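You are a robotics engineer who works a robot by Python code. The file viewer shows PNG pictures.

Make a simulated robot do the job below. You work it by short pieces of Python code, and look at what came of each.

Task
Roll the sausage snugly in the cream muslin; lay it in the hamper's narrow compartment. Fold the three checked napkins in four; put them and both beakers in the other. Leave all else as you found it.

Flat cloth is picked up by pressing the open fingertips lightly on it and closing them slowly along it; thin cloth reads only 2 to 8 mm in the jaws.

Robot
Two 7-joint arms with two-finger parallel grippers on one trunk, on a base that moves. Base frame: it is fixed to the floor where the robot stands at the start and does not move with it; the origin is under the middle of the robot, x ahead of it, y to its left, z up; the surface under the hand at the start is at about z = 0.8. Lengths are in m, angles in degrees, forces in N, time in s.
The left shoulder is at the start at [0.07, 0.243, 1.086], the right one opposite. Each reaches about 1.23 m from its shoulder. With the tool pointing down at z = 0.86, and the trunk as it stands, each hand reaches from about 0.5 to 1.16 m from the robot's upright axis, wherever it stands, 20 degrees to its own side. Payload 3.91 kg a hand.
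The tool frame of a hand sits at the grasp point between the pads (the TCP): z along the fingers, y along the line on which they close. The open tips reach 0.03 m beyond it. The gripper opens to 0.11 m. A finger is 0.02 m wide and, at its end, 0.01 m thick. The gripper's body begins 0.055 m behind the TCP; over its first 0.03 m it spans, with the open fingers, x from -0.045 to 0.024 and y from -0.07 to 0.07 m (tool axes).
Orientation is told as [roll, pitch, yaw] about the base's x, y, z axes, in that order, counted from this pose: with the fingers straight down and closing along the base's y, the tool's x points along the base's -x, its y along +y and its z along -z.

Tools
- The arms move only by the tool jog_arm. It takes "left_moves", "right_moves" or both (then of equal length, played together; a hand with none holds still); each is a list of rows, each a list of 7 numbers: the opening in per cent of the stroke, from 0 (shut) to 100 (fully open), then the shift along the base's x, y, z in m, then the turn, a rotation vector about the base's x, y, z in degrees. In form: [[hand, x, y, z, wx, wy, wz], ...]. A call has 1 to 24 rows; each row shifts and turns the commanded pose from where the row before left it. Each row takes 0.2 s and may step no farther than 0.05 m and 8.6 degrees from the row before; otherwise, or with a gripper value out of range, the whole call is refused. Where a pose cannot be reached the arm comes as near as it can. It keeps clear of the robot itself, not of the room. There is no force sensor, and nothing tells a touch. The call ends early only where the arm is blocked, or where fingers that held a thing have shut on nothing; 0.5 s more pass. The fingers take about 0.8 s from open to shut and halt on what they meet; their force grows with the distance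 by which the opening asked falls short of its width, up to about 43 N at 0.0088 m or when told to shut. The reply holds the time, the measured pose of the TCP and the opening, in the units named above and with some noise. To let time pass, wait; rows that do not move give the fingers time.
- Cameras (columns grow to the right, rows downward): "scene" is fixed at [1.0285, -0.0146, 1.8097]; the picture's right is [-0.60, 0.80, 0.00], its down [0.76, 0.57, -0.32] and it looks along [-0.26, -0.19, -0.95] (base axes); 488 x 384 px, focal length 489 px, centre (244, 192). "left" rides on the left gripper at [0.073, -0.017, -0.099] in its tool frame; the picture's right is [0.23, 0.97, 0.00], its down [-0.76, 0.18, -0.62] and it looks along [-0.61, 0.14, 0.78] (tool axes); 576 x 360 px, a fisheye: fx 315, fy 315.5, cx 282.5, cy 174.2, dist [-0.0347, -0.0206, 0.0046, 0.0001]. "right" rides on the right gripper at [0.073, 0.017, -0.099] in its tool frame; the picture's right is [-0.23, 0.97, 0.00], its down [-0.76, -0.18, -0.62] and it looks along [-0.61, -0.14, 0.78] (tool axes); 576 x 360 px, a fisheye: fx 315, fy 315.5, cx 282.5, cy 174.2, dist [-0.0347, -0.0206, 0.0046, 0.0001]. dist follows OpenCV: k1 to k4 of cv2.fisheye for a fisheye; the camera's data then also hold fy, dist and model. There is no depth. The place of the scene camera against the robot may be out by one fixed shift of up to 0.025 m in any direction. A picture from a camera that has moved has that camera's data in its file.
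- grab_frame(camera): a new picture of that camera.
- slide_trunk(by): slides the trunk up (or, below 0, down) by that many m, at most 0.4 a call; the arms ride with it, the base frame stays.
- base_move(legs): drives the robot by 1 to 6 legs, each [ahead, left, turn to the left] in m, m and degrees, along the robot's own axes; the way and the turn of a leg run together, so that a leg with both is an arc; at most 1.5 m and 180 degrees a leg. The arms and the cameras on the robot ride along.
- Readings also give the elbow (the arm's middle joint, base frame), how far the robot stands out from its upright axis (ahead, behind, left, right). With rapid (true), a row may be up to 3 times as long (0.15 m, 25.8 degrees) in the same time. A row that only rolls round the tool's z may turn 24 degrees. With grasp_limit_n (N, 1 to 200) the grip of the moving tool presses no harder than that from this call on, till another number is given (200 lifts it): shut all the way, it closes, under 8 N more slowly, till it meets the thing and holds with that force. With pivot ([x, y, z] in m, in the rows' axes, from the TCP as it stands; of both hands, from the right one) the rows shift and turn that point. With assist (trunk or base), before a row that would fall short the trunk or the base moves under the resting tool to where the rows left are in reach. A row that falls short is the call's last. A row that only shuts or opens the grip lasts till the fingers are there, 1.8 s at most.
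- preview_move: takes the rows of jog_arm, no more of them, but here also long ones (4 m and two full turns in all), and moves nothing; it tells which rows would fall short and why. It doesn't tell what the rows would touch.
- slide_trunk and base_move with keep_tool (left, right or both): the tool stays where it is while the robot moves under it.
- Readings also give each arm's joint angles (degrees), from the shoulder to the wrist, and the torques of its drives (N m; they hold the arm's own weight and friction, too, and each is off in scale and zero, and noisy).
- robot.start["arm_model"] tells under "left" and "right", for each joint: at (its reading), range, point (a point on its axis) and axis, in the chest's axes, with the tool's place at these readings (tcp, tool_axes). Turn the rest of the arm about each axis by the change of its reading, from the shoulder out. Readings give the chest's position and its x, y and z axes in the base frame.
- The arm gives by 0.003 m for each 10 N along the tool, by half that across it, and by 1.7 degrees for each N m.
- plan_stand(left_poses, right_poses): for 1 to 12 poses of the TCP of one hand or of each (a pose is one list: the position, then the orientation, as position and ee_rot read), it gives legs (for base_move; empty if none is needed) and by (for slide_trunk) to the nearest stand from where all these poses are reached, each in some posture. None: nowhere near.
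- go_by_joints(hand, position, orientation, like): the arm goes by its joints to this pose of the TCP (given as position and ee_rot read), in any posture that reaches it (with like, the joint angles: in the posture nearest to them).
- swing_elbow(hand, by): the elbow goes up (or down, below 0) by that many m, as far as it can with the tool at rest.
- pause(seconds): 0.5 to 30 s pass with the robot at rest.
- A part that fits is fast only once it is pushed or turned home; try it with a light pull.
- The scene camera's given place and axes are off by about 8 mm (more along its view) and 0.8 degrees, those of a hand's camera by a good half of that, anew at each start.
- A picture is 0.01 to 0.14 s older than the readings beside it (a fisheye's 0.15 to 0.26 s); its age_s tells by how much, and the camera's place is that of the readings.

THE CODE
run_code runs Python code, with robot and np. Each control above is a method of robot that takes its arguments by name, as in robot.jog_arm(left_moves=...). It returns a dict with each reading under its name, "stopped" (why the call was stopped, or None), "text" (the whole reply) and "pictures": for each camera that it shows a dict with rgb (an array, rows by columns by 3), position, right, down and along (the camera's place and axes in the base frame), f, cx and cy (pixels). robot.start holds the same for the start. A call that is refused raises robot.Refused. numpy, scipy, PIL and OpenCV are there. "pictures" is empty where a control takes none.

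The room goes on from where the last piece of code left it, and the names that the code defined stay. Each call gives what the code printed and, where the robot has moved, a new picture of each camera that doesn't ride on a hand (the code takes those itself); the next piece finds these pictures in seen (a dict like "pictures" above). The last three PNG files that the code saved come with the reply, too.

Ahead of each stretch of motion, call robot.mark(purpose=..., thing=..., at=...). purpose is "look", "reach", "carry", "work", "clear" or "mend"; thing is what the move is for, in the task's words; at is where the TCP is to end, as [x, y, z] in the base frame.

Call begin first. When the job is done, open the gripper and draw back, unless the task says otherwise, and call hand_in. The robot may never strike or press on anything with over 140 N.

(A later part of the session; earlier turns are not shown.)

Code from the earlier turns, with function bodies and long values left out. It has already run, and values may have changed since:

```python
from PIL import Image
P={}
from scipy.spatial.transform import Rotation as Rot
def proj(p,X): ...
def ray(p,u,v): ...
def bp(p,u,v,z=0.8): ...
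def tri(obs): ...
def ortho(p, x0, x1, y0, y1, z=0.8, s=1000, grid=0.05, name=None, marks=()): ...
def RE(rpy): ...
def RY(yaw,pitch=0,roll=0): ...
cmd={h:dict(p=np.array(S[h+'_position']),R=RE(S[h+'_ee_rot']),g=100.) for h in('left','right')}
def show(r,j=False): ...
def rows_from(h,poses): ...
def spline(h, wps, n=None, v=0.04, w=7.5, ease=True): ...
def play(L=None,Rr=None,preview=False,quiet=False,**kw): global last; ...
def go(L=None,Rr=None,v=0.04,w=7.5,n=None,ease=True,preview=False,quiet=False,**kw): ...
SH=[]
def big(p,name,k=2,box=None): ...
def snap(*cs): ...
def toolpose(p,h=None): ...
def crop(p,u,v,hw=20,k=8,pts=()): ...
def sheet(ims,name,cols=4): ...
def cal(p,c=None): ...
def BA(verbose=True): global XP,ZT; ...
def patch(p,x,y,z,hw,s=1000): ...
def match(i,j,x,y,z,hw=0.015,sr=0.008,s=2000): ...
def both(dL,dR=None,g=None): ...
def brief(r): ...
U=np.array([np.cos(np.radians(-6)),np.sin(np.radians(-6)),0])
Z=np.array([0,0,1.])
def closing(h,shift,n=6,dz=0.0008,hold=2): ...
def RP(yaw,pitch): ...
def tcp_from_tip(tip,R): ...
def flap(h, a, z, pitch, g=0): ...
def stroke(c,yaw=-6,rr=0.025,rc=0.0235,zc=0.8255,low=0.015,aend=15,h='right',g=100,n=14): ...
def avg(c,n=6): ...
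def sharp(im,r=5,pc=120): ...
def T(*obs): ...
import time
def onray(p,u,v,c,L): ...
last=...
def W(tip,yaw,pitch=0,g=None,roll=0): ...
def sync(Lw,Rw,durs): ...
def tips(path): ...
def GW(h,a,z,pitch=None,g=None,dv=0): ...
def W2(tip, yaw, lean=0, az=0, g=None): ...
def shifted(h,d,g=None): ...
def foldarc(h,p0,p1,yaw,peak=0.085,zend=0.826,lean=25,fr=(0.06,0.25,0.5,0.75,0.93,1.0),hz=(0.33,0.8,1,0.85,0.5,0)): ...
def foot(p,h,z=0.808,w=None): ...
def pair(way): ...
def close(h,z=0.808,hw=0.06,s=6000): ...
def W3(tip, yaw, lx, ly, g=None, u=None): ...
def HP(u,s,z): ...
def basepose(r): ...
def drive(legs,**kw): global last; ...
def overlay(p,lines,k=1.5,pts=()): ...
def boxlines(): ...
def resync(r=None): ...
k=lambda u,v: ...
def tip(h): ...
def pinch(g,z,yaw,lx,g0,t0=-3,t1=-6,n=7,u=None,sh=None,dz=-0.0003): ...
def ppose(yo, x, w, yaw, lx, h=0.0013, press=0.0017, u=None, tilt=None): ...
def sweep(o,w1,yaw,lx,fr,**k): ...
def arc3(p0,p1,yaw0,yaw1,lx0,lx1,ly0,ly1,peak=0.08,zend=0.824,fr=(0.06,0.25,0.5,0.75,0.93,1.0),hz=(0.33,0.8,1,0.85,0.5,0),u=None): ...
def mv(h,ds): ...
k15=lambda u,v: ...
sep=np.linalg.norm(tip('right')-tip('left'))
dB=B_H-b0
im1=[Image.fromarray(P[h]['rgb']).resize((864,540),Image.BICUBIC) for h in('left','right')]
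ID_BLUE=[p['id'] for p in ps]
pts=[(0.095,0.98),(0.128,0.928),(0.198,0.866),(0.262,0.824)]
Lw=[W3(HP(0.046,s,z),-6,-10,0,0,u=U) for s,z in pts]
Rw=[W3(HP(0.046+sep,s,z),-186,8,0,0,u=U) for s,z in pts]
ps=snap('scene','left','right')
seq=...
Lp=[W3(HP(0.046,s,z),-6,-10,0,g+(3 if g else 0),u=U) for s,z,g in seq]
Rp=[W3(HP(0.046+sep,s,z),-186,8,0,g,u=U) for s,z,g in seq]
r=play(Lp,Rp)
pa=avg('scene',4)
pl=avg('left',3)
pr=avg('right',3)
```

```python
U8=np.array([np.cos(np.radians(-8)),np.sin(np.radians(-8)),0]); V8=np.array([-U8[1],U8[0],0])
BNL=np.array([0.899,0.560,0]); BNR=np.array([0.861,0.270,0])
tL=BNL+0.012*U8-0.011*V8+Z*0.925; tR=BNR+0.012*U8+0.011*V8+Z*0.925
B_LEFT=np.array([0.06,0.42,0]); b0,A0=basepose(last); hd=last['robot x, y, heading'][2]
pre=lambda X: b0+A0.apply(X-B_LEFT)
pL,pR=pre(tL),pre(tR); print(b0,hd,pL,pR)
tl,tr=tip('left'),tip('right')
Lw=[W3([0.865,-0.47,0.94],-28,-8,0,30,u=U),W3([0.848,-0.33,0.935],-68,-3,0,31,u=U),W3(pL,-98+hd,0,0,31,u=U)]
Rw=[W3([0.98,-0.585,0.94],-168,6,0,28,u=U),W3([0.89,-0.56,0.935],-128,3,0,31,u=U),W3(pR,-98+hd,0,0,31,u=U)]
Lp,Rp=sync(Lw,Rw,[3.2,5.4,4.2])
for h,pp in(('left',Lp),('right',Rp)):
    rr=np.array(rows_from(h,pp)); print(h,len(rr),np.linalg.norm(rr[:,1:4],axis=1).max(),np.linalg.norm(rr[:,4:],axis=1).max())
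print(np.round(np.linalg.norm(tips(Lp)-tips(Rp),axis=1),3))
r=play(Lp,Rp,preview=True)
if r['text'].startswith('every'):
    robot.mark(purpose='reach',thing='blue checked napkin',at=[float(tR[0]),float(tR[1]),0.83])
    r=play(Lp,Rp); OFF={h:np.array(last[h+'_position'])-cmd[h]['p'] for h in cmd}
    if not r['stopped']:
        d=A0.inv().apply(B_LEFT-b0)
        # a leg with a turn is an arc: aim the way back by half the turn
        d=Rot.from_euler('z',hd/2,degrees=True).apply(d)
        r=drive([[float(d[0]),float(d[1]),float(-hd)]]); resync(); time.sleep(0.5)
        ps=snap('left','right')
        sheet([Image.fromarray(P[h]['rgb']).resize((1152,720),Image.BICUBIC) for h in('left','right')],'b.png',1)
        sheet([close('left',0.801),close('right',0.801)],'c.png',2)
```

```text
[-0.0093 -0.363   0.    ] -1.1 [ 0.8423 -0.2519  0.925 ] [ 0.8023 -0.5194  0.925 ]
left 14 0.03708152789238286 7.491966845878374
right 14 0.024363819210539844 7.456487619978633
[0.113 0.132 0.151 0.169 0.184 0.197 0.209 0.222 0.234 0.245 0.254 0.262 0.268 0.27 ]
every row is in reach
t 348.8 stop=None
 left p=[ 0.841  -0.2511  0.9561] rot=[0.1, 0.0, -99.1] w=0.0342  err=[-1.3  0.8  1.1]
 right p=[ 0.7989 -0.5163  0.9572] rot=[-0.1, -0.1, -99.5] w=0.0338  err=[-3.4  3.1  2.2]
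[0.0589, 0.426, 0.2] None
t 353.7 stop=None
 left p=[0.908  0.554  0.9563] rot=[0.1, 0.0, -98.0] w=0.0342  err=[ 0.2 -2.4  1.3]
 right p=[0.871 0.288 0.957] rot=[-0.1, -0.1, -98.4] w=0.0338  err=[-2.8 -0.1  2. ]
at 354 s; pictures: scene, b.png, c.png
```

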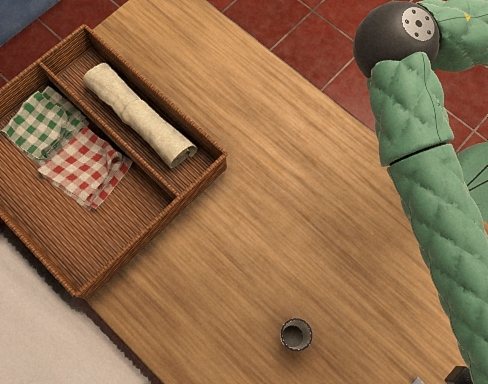

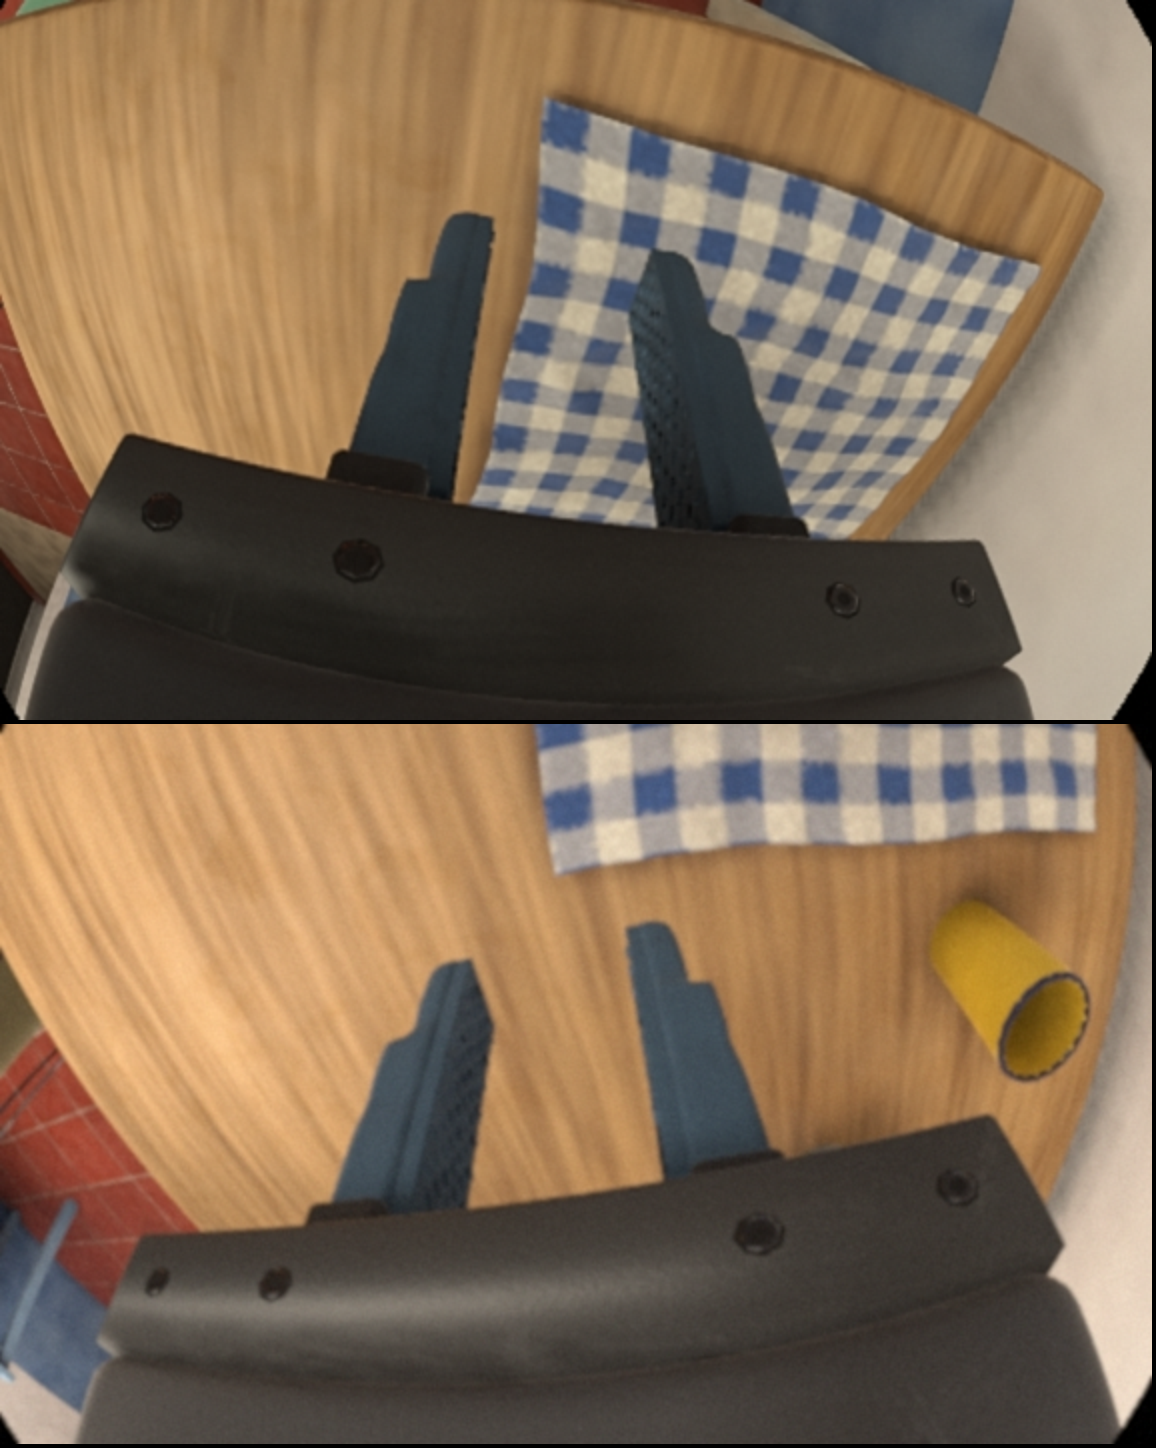

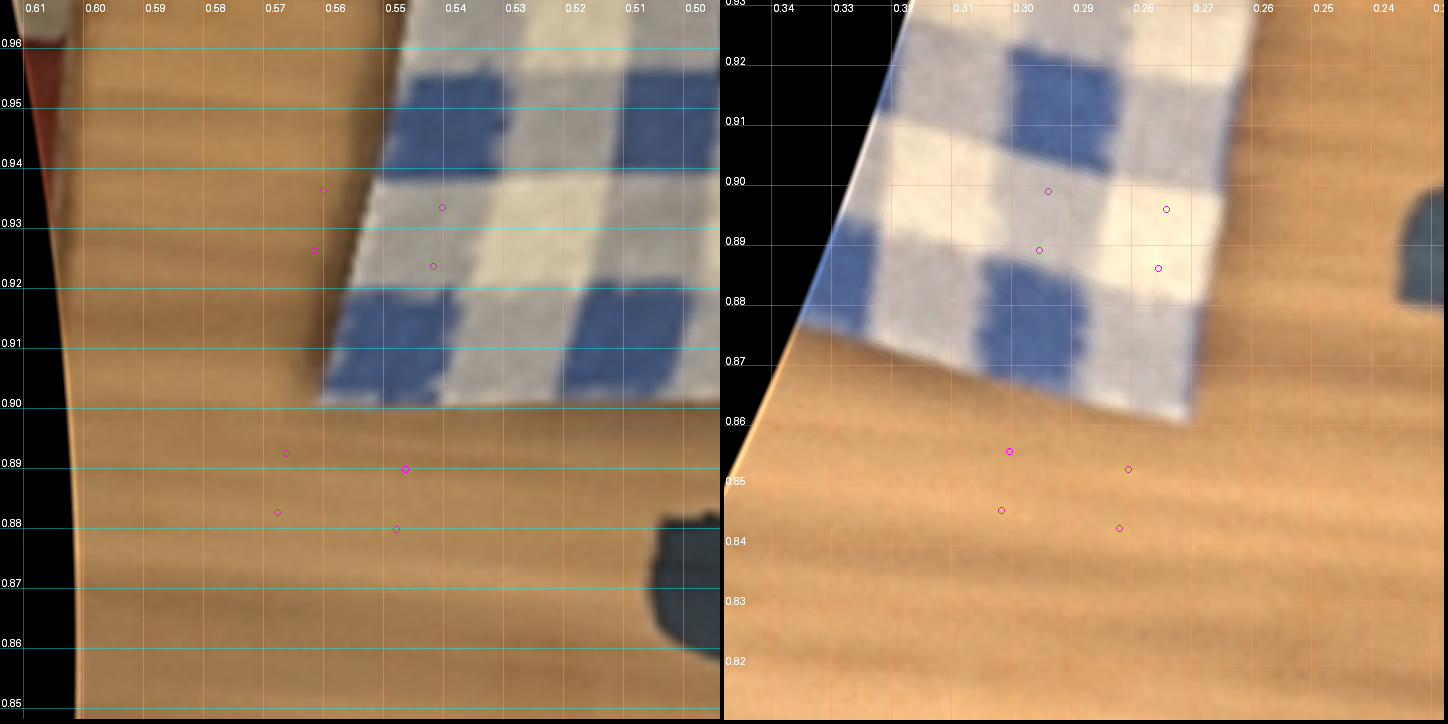

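```python
oL=np.r_[OFF['left'][:2],0]; oR=np.r_[OFF['right'][:2],0]
gL=np.array([0.9115,0.5495,0.7985])-oL; gR=np.array([0.8745,0.2795,0.7980])-oR
Lp,Rp=sync([W(gL+Z*0.03,-96,0,31),W(gL,-96,0,31)],[W(gR+Z*0.03,-100,0,31),W(gR,-100,0,31)],[2.8,2.4])
r=play(Lp,Rp); brief(r); time.sleep(0.3)
sheet([close('left',0.801),close('right',0.801)],'c.png',2)
```

```text
t 355.2 stop=None
 left p=[0.9107 0.549  0.831 ] rot=[0.1, 0.0, -96.5] w=0.0342  err=[-2.1  0.3  2.5]
 right p=[0.8734 0.2789 0.8311] rot=[0.0, 0.2, -100.6] w=0.0338  err=[-4.5  2.5  3.1]
l z=0.8310 e=[-2.1  0.3  2.5] tq=[50.82, -3.22, 32.01, -2.69] w=0.0342 | r z=0.8311 e=[-4.5  2.5  3.1] tq=[42.0, -2.91, 16.34, -2.31] w=0.0338
at 355 s; pictures: scene, c.png
```

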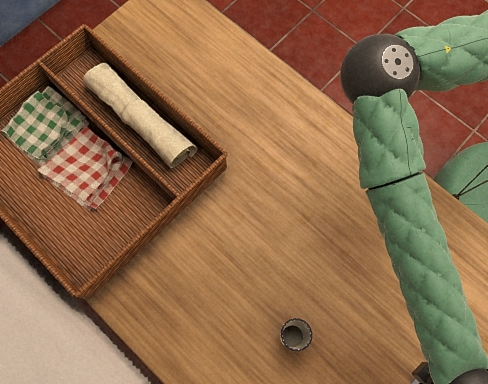

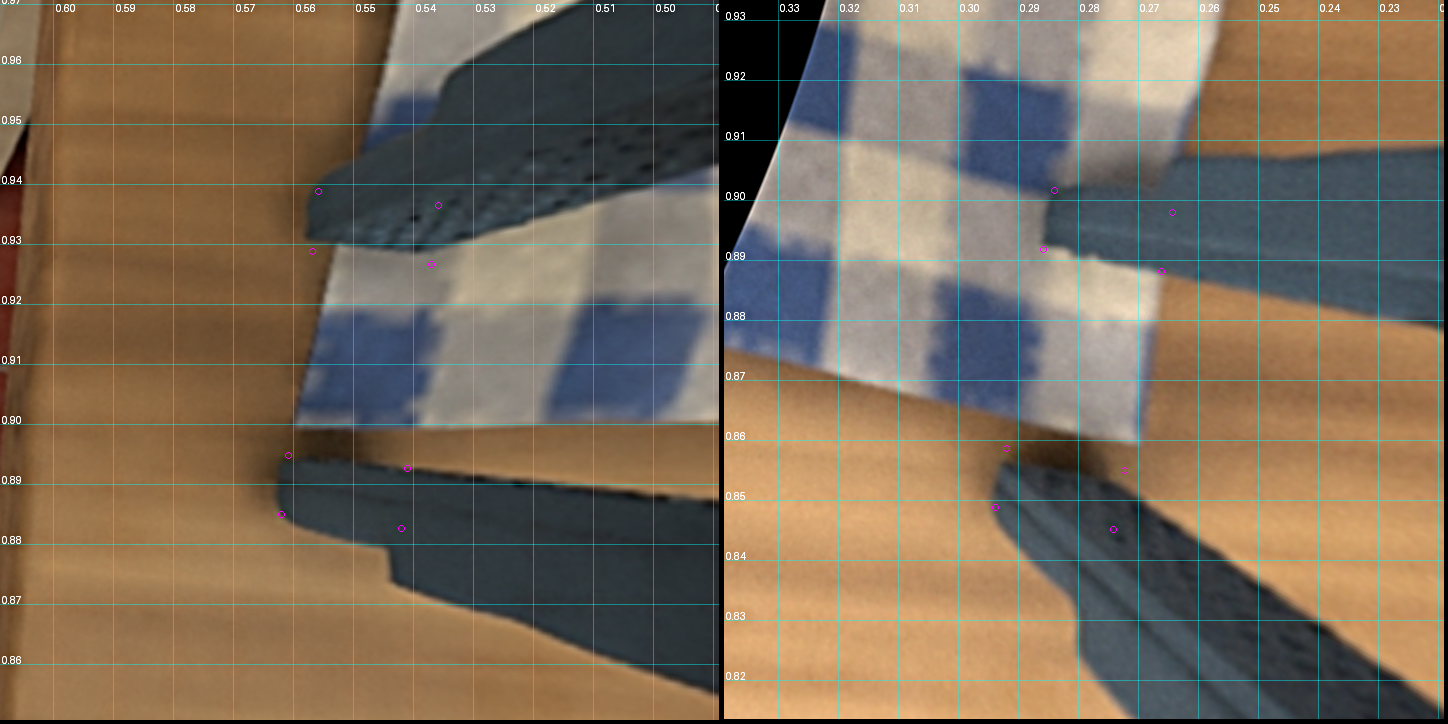

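```python
Lp=closing('left',U8*0.004,n=6,dz=-0.0005); Rp=closing('right',U8*0.004,n=6,dz=-0.0003)
r=play(Lp,Rp); brief(r); time.sleep(0.3)
sheet([close('left',0.801),close('right',0.801)],'c.png',2)
print(tip('left'),tip('right'),np.linalg.norm(tip('left')-tip('right')))
```

```text
t 358.7 stop=None
 left p=[0.9152 0.5483 0.8311] rot=[0.1, -0.2, -96.3] w=0.0000  err=[-1.6  0.1  3.1]
 right p=[0.8779 0.2785 0.8311] rot=[-0.1, 0.1, -100.7] w=0.0000  err=[-3.9  2.6  3.4]
l z=0.8311 e=[-1.6  0.1  3.1] tq=[50.39, -2.78, 30.66, -2.82] w=0.0000 | r z=0.8311 e=[-3.9  2.6  3.4] tq=[42.11, -2.54, 15.94, -3.27] w=0.0000
[0.9168 0.5482 0.798 ] [0.8818 0.2759 0.7977] 0.2745318560810041
at 359 s; pictures: scene, c.png
```

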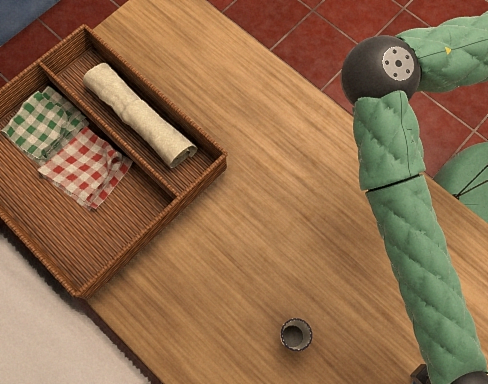

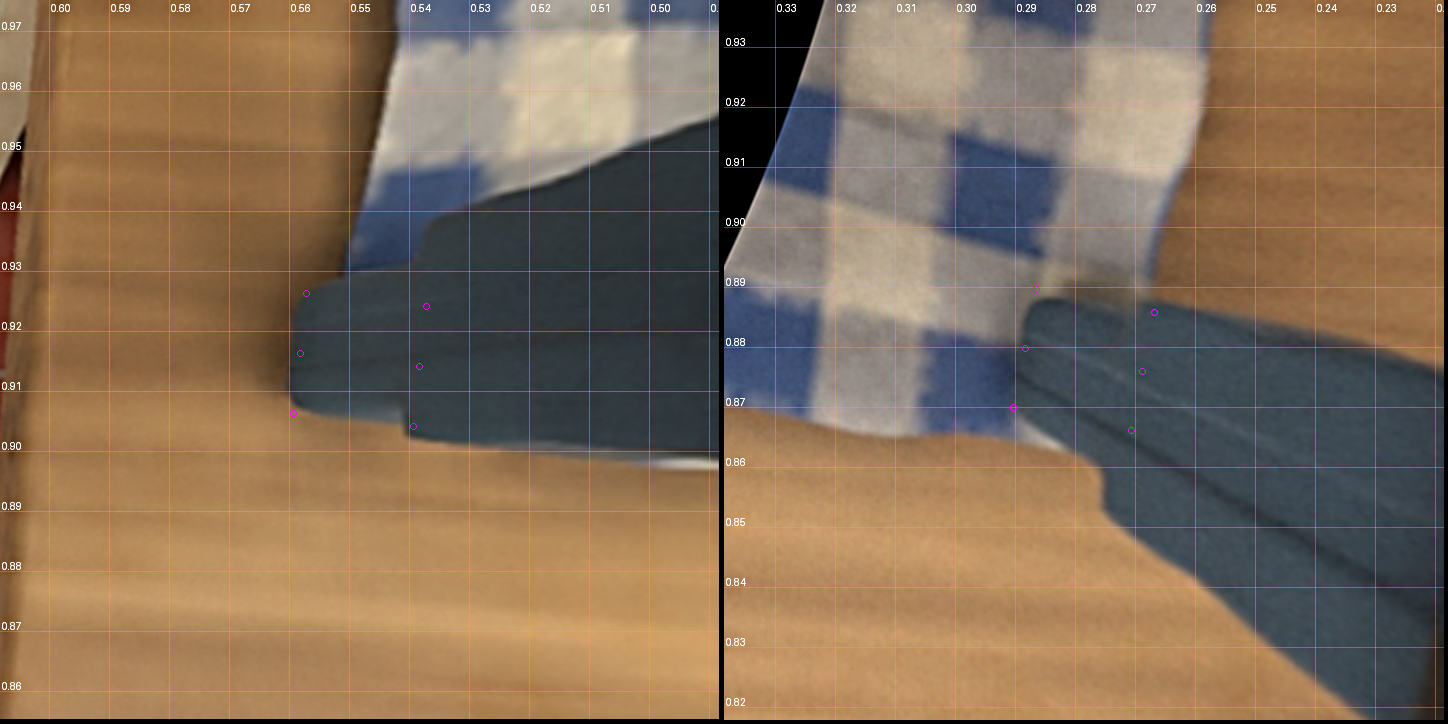

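```python
robot.mark(purpose='mend',thing='blue checked napkin (pinch came up empty)',at=[0.878,0.279,0.83])
gL=np.array([0.9135,0.5475,0])-oL; gR=np.array([0.8795,0.2785,0])-oR
Lp=[shifted('left',Z*0.008,0),W2(gL+Z*0.812,-96,0.7,172,15),W2(gL+Z*0.815,-96,0.7,172,32),W2(gL+Z*0.815,-96,0.7,172,44)]
Rp=[shifted('right',Z*0.008,0),W2(gR+Z*0.812,-100,0.7,172,15),W2(gR+Z*0.815,-100,0.7,172,32),W2(gR+Z*0.815,-100,0.7,172,44)]
r=play(Lp,Rp); brief(r); time.sleep(0.5)
sheet([close('left',0.801),close('right',0.801)],'c.png',2)
```

```text
t 360.4 stop=None
 left p=[0.9129 0.5478 0.8458] rot=[0.8, 0.0, -96.2] w=0.0483  err=[-1.6  1.   0.8]
 right p=[0.8792 0.2787 0.8466] rot=[0.6, -0.2, -100.6] w=0.0479  err=[-3.3  3.2  1.6]
l z=0.8458 e=[-1.6  1.   0.8] tq=[53.71, -1.36, 33.76, -2.27] w=0.0483 | r z=0.8466 e=[-3.3  3.2  1.6] tq=[44.96, -3.4, 18.84, -3.36] w=0.0479
at 360 s; pictures: scene, c.png
```

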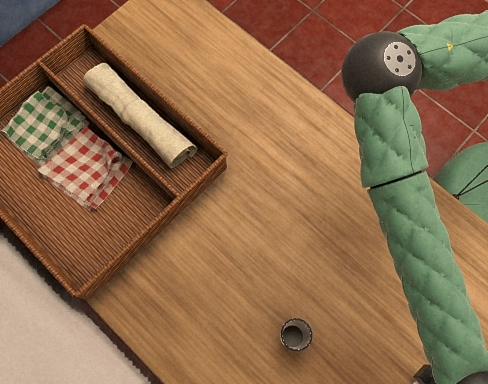

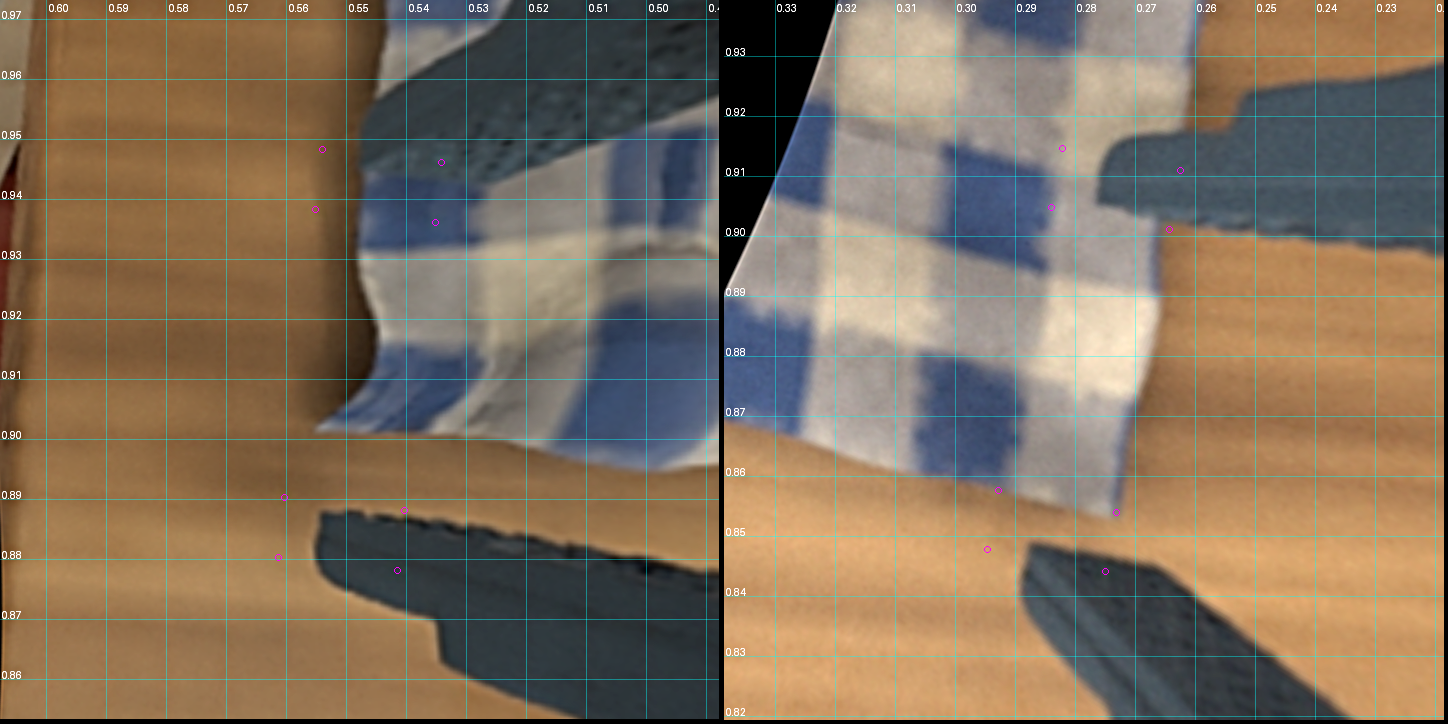

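```python
gL=np.array([0.918,0.5445,0])-oL; gR=np.array([0.8745,0.2795,0])-oR
def cl(g,z,yaw,g0,sh,n=8,hold=2,t=0.7):
    o=[W2(g+Z*(z+0.007),yaw,t,172,g0),W2(g+Z*z,yaw,t,172,g0),W2(g+Z*z,yaw,t,172,g0)]
    o+=[W2(g+U8*sh*k/n+Z*z,yaw,t,172,g0*(1-k/n)) for k in range(1,n+1)]
    return o+[o[-1]]*hold
Lp=cl(gL,0.7974,-96,44,0.006); Rp=cl(gR,0.7968,-100,44,0.006)
r=play(Lp,Rp); brief(r); time.sleep(0.3)
sheet([close('left',0.801),close('right',0.801)],'c.png',2)
print(tip('left'),tip('right'),np.linalg.norm(tip('left')-tip('right')))
```

```text
t 369.5 stop=None
 left p=[0.9229 0.5439 0.8309] rot=[1.0, -0.1, -96.3] w=0.0024  err=[-2.   1.   3.5]
 right p=[0.8785 0.2793 0.831 ] rot=[0.8, 0.0, -100.7] w=0.0022  err=[-4.9  3.7  4.2]
l z=0.8309 e=[-2.   1.   3.5] tq=[49.23, -1.74, 29.23, -3.14] w=0.0024 | r z=0.8310 e=[-4.9  3.7  4.2] tq=[40.75, -3.2, 14.98, -3.31] w=0.0022
[0.9253 0.5429 0.7974] [0.8838 0.2756 0.7968] 0.2704941230713258
at 370 s; pictures: scene, c.png
```

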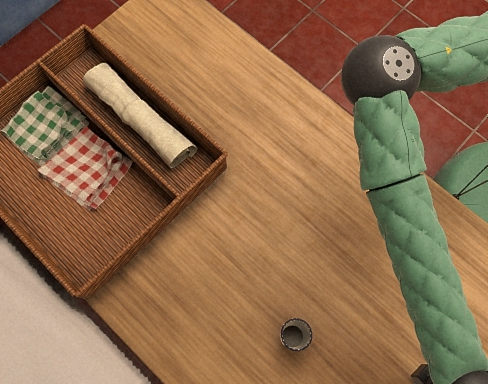

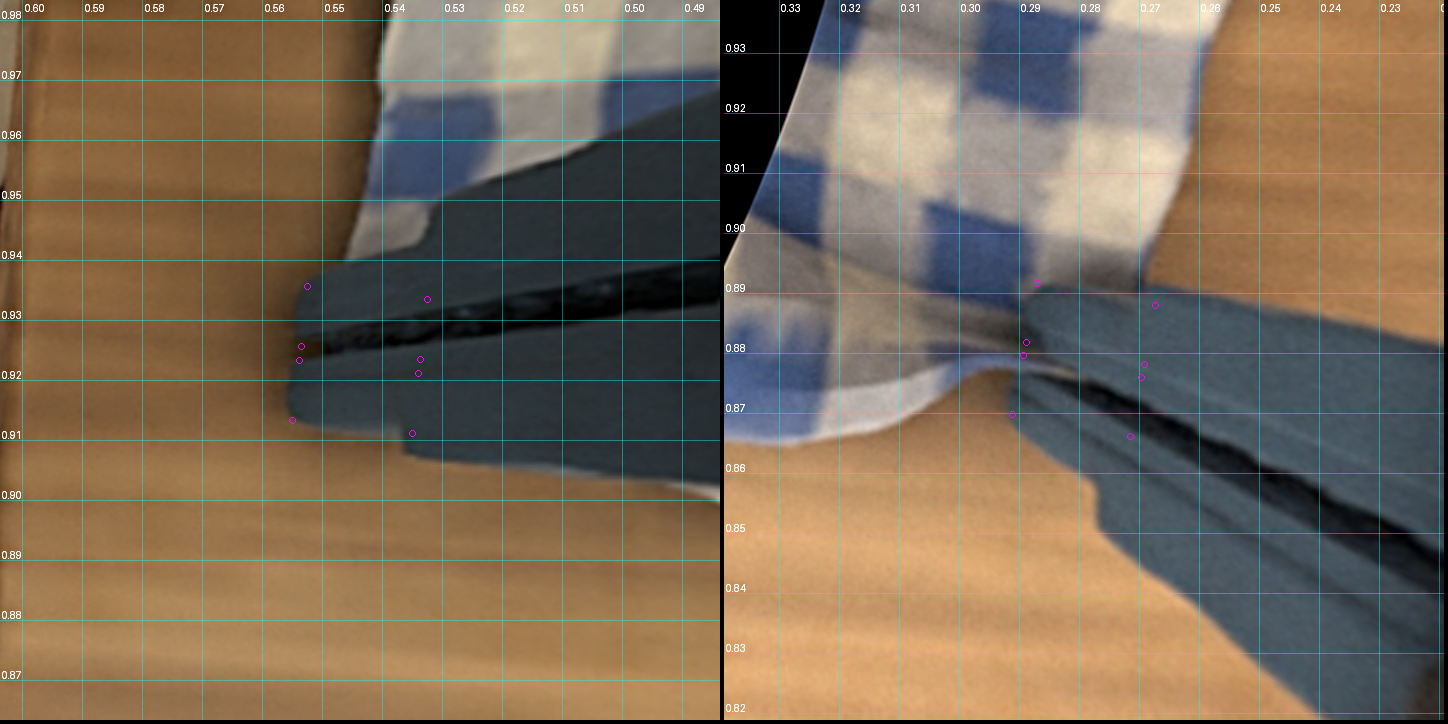

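```python
robot.mark(purpose='work',thing='blue checked napkin',at=[0.625,0.31,0.87])
tl,tr=tip('left'),tip('right'); tl[2]=tr[2]=0
Lw=[W(tl-U8*0.015+V8*0.002+Z*0.822,-97,0,0),W(tl-U8*0.13+V8*0.004+Z*0.832,-98,0,0),W(tl-U8*0.255+V8*0.004+Z*0.842,-98,0,0)]
Rw=[W(tr-U8*0.017-V8*0.002+Z*0.822,-99,0,0),W(tr-U8*0.135-V8*0.004+Z*0.832,-98,0,0),W(tr-U8*0.262-V8*0.004+Z*0.842,-98,0,0)]
Lp,Rp=sync(Lw,Rw,[2,4,4.5])
r=play(Lp,Rp); brief(r); time.sleep(0.4)
ps=snap('scene','left','right')
sheet([Image.fromarray(P[h]['rgb']).resize((1152,720),Image.BICUBIC) for h in('left','right')],'b.png',1)
sheet([sharp(ortho(cal(P[h]),0.60,0.96,0.22,0.62,z=0.802,s=1600,grid=0.02)) for h in('left','right','scene')],'a.png',3)
print(tip('left'),tip('right'))
```

```text
t 372.2 stop=None
 left p=[0.6715 0.5838 0.8734] rot=[0.2, 0.1, -98.3] w=0.0024  err=[-1.8  1.5  1.4]
 right p=[0.6192 0.3122 0.8745] rot=[0.0, 0.1, -99.0] w=0.0022  err=[-4.6  4.1  2.5]
l z=0.8734 e=[-1.8  1.5  1.4] tq=[38.77, -2.62, 30.18, -3.02] w=0.0024 | r z=0.8745 e=[-4.6  4.1  2.5] tq=[33.22, -4.5, 15.13, -2.13] w=0.0022
[0.6733 0.5823 0.842 ] [0.6238 0.3081 0.842 ]
at 372 s; pictures: scene, b.png, a.png
```

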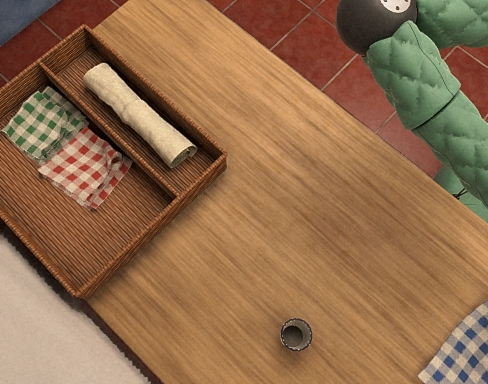

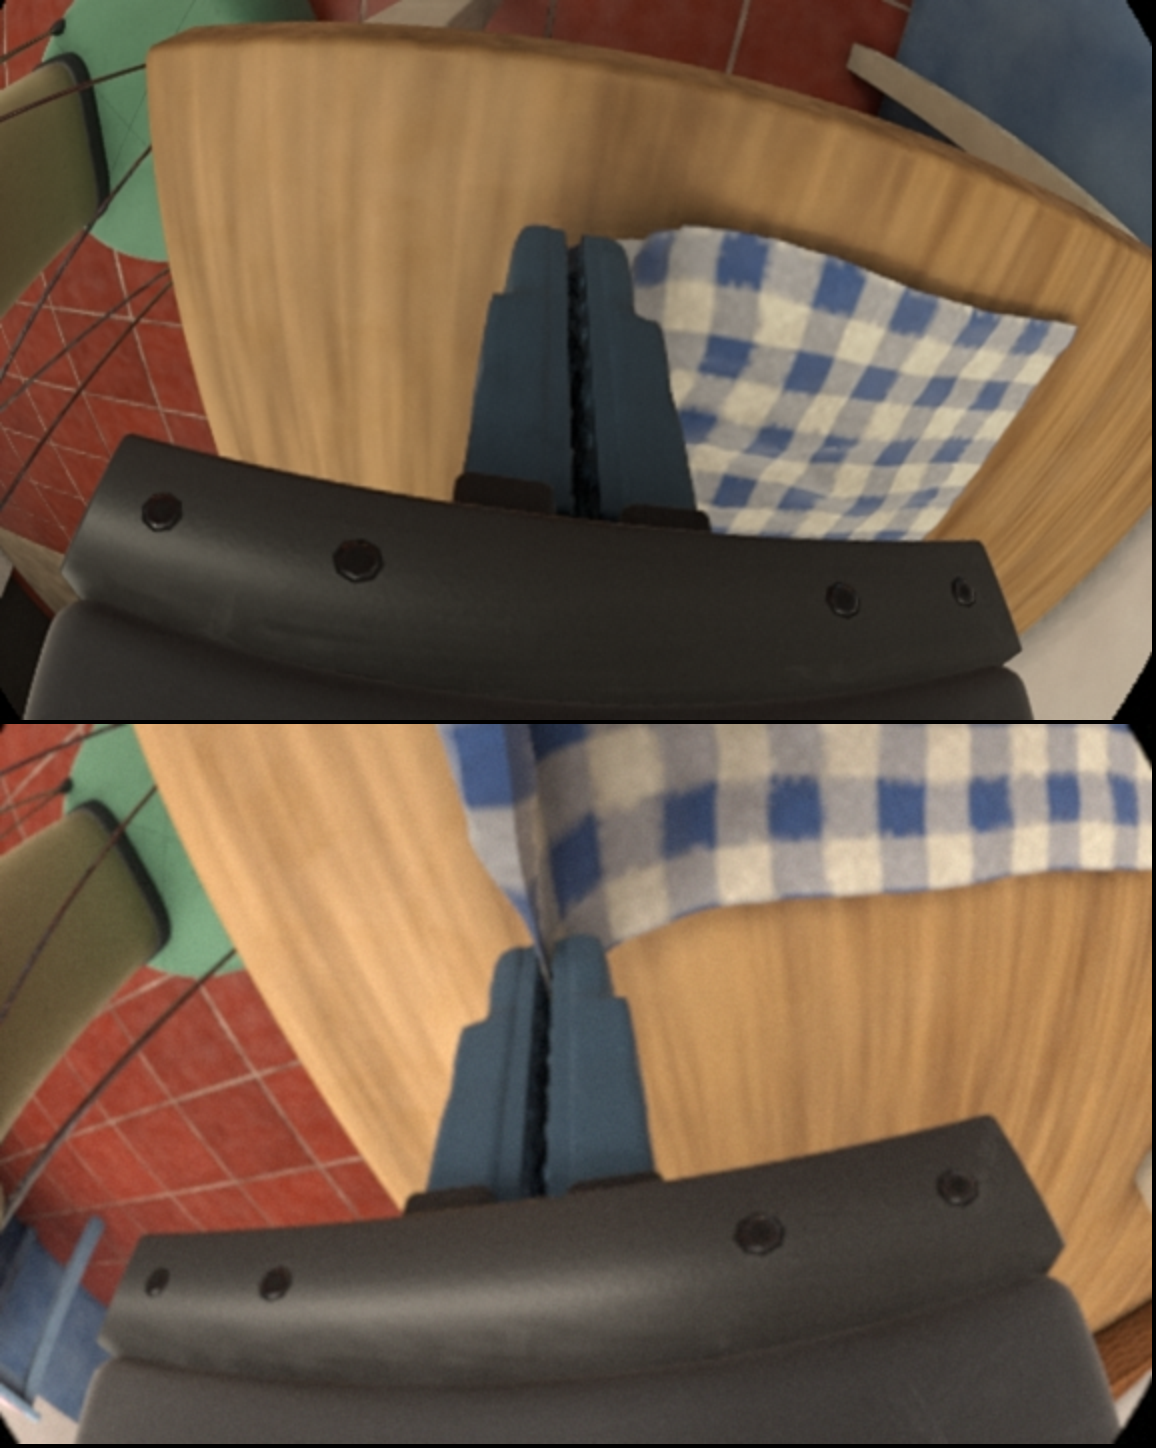

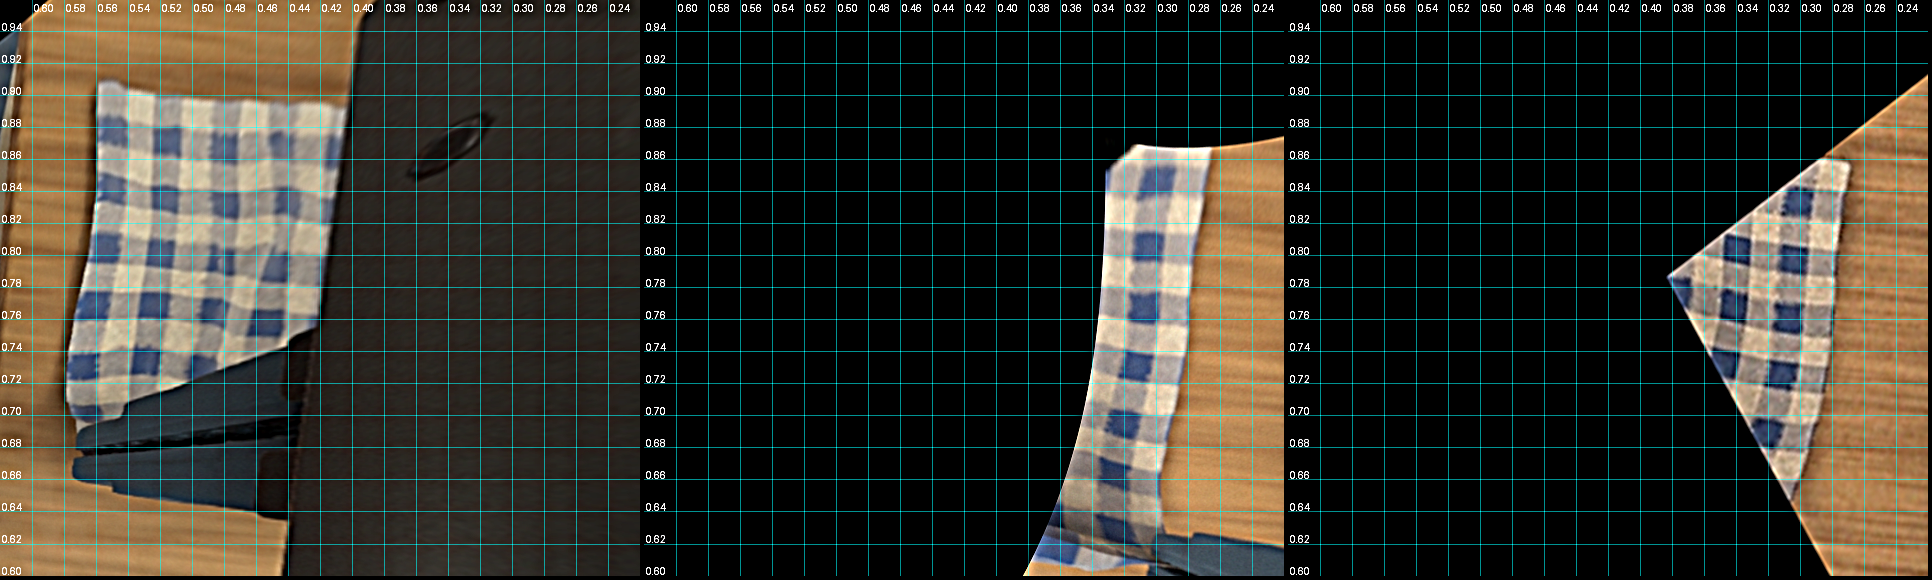

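```python
oL=np.array([-0.0012,0.001,0]); oR=np.array([-0.0035,0.0038,0])
eL=np.array([0.8435,0.559,0])-oL; eR=np.array([0.8195,0.281,0])-oR
def arc4(h,e,yaw,zs,fr=(0.17,0.48,0.76,0.94,1.0),lean=27):
    p0=tip(h); p0[2]=0
    return [W2(p0+(e-p0)*f+Z*z,yaw,lean*f,-8) for f,z in zip(fr,zs)]
Lw=arc4('left',eL,-97,(0.868,0.886,0.874,0.848,0.822)); Rw=arc4('right',eR,-97,(0.874,0.895,0.880,0.850,0.822))
Lp,Rp=sync(Lw,Rw,[2.6,3,3,2.6,2.2])
print(np.round(np.linalg.norm(tips(Lp)-tips(Rp),axis=1),3))
r=play(Lp,Rp); brief(r); time.sleep(0.5)
ps=snap('scene','left','right')
sheet([Image.fromarray(P[h]['rgb']).resize((1152,720),Image.BICUBIC) for h in('left','right')],'b.png',1)
sheet([sharp(ortho(cal(P['left']),0.70,0.94,0.46,0.62,z=0.802,s=3500,grid=0.01)),sharp(ortho(cal(P['right']),0.66,0.90,0.20,0.36,z=0.802,s=3500,grid=0.01))],'a.png',3)
```

```text
[0.279 0.279 0.279 0.279 0.28  0.28  0.28  0.281 0.281 0.281 0.281 0.282 0.282 0.282]
t 375.3 stop=None
 left p=[0.8569 0.5568 0.8495] rot=[-26.7, 0.1, -97.2] w=0.0024  err=[-1.3  0.7  0.8]
 right p=[0.8325 0.2799 0.8511] rot=[-27.1, 0.3, -97.6] w=0.0022  err=[-4.   4.6  2.4]
l z=0.8495 e=[-1.3  0.7  0.8] tq=[54.49, -0.5, 32.64, -3.35] w=0.0024 | r z=0.8511 e=[-4.   4.6  2.4] tq=[46.11, 0.7, 17.41, -3.4] w=0.0022
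at 375 s; pictures: scene, b.png, a.png
```

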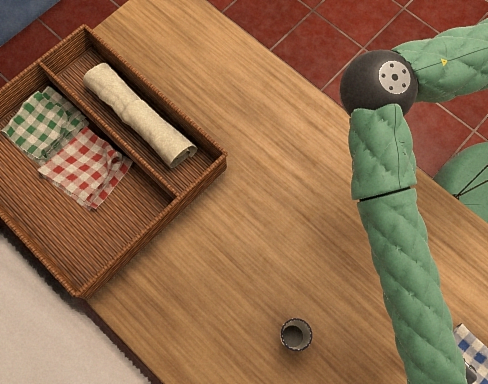

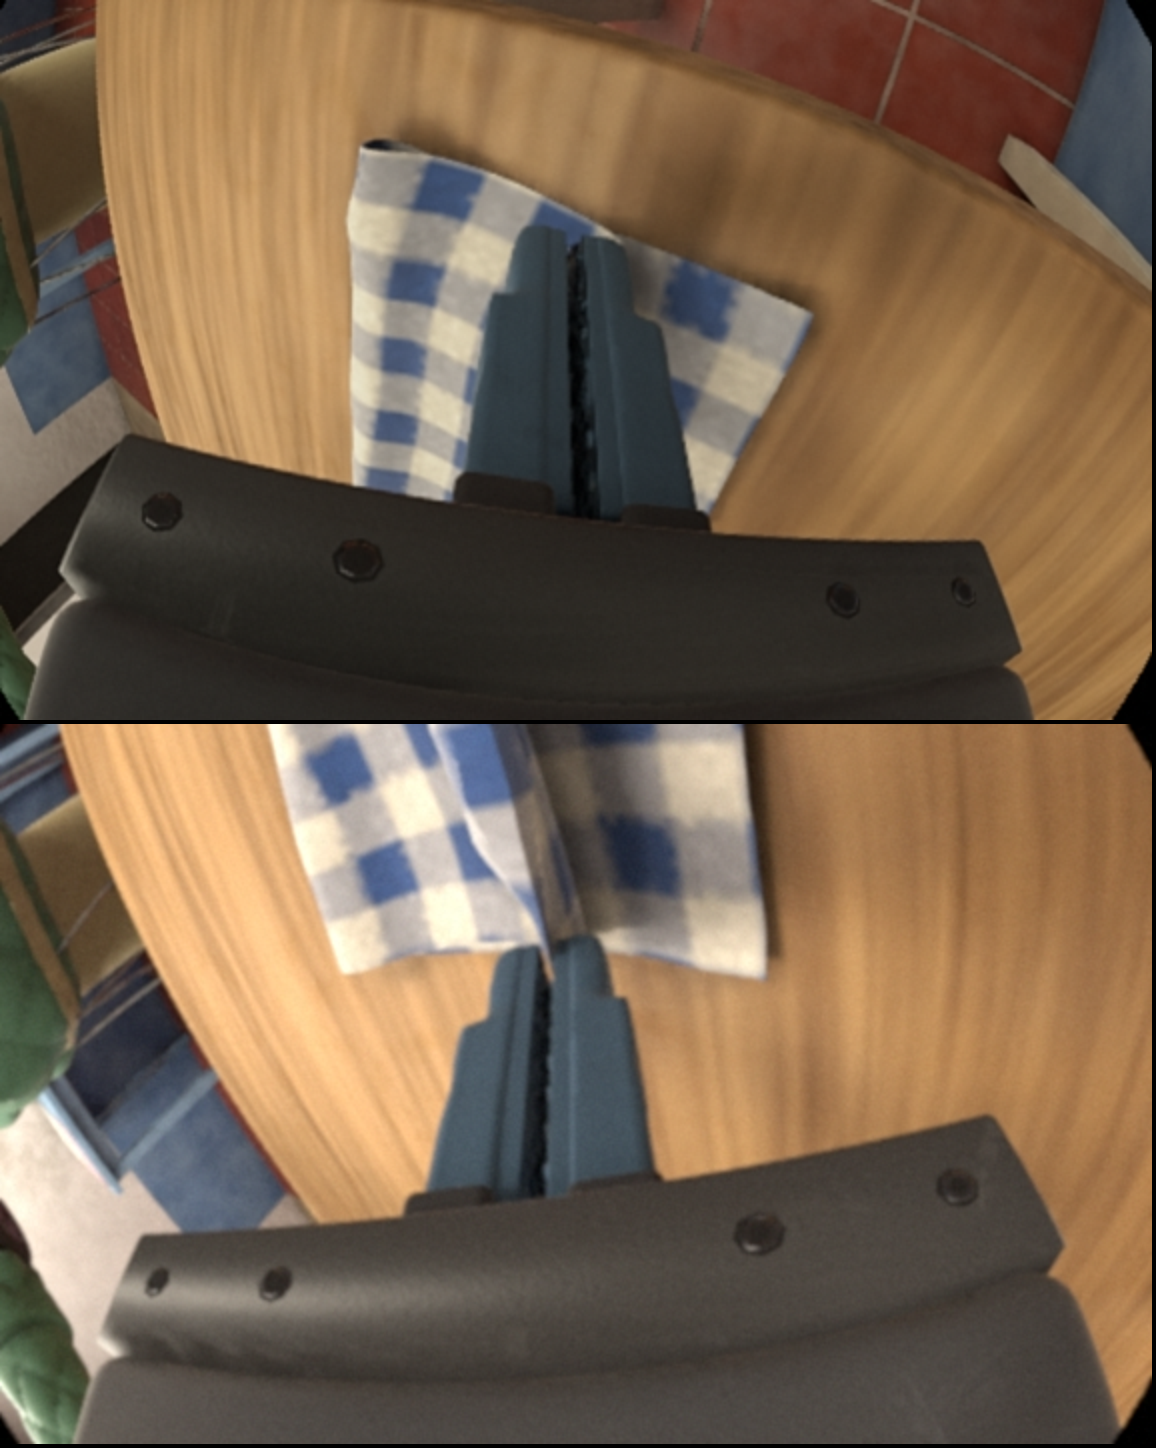

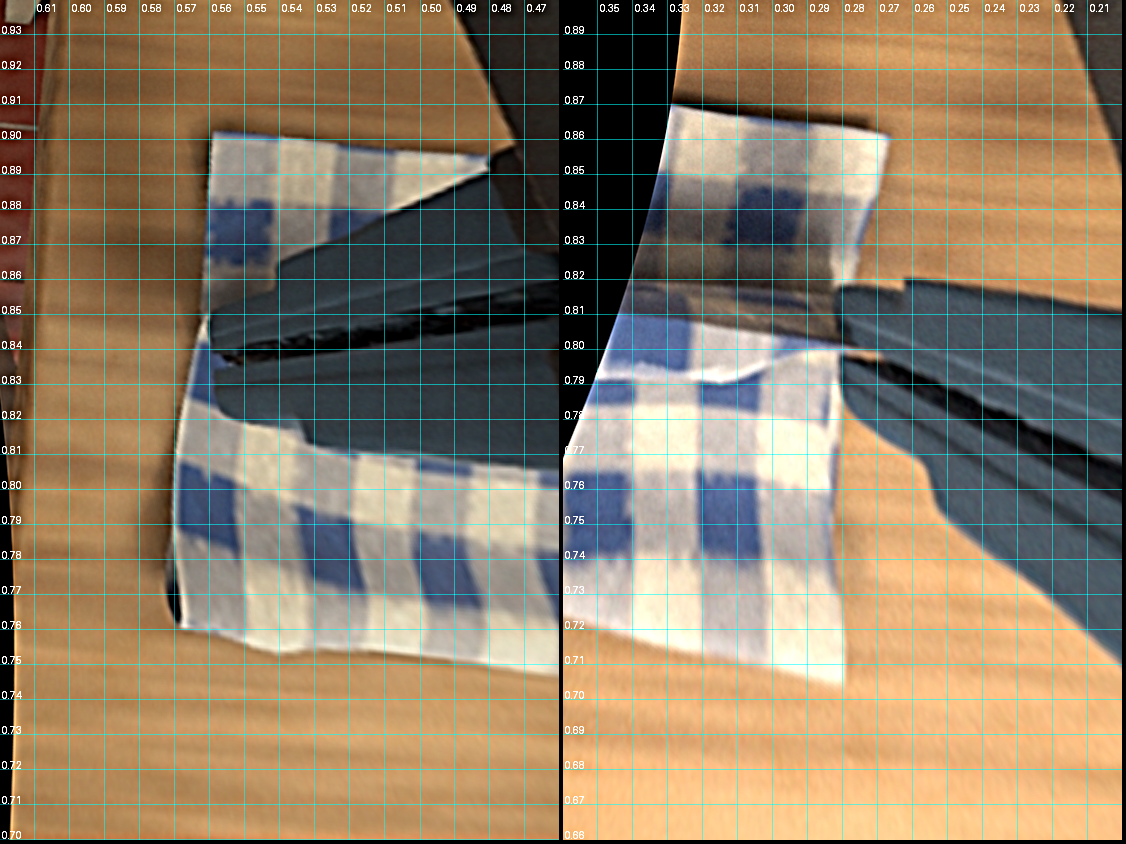

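```python
tL0,tR0=tip('left'),tip('right')
def B(t0,a,z,yaw,lean,g): return W2(t0+U8*a+Z*z,yaw,lean,-8,g)
Lp=[B(tL0,0.003,0.002,-97,27,12),B(tL0,0.006,0.004,-97,27,24),B(tL0,0.010,0.005,-97,27,28),B(tL0,0.020,0.005,-97,27,28),B(tL0,0.034,0.006,-97,27,28),B(tL0,0.048,0.009,-97,27,28),B(tL0,0.056,0.018,-95,26,28)]
Rp=[B(tR0,0.004,0.002,-97,27,12),B(tR0,0.009,0.004,-97,27,24),B(tR0,0.012,0.005,-97,27,28),B(tR0,0.019,0.005,-97,27,28),B(tR0,0.028,0.006,-97,27,28),B(tR0,0.037,0.009,-98,27,28),B(tR0,0.042,0.018,-102,25,28)]
for f in (0.2,0.42,0.64,0.85,1.0):
    a=tL0+U8*0.056+Z*0.018; e=np.array([0.85,0.51,0.90]); p=a+(e-a)*np.array([f**1.5,f**1.7,f**0.7])
    Lp.append(W2(p,-95+28*f,26-17*f,-8,28+8*f))
    a=tR0+U8*0.042+Z*0.018; e=np.array([0.845,0.283,0.895]); p=a+(e-a)*np.array([f,f,f**0.7])
    Rp.append(W2(p,-102-34*f,25-12*f,-8,28+8*f))
for h,pp in(('left',Lp),('right',Rp)):
    rr=np.array(rows_from(h,pp)); print(h,len(rr),np.linalg.norm(rr[:,1:4],axis=1).max(),np.linalg.norm(rr[:,4:],axis=1).max())
r=play(Lp,Rp); time.sleep(0.5)
ps=snap('left','right')
sheet([Image.fromarray(P[h]['rgb']).resize((1152,720),Image.BICUBIC) for h in('left','right')],'b.png',1)
sheet([sharp(ortho(cal(P[h]),0.68,0.94,0.22,0.60,z=0.804,s=2400,grid=0.02)) for h in('left','right')],'a.png',2)
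```

```text
left 12 0.02167793801181093 7.205534193861342
right 12 0.019181046422021737 7.931588617148743
t 378.1 stop=None
 left p=[0.8539 0.5107 0.9301] rot=[-7.5, 4.9, -67.5] w=0.0393  err=[-0.7  1.4  0.5]
 right p=[0.8478 0.2854 0.9261] rot=[-10.2, -8.4, -136.2] w=0.0394  err=[-3.9  3.3  1.9]
at 378 s; pictures: scene, b.png, a.png
```

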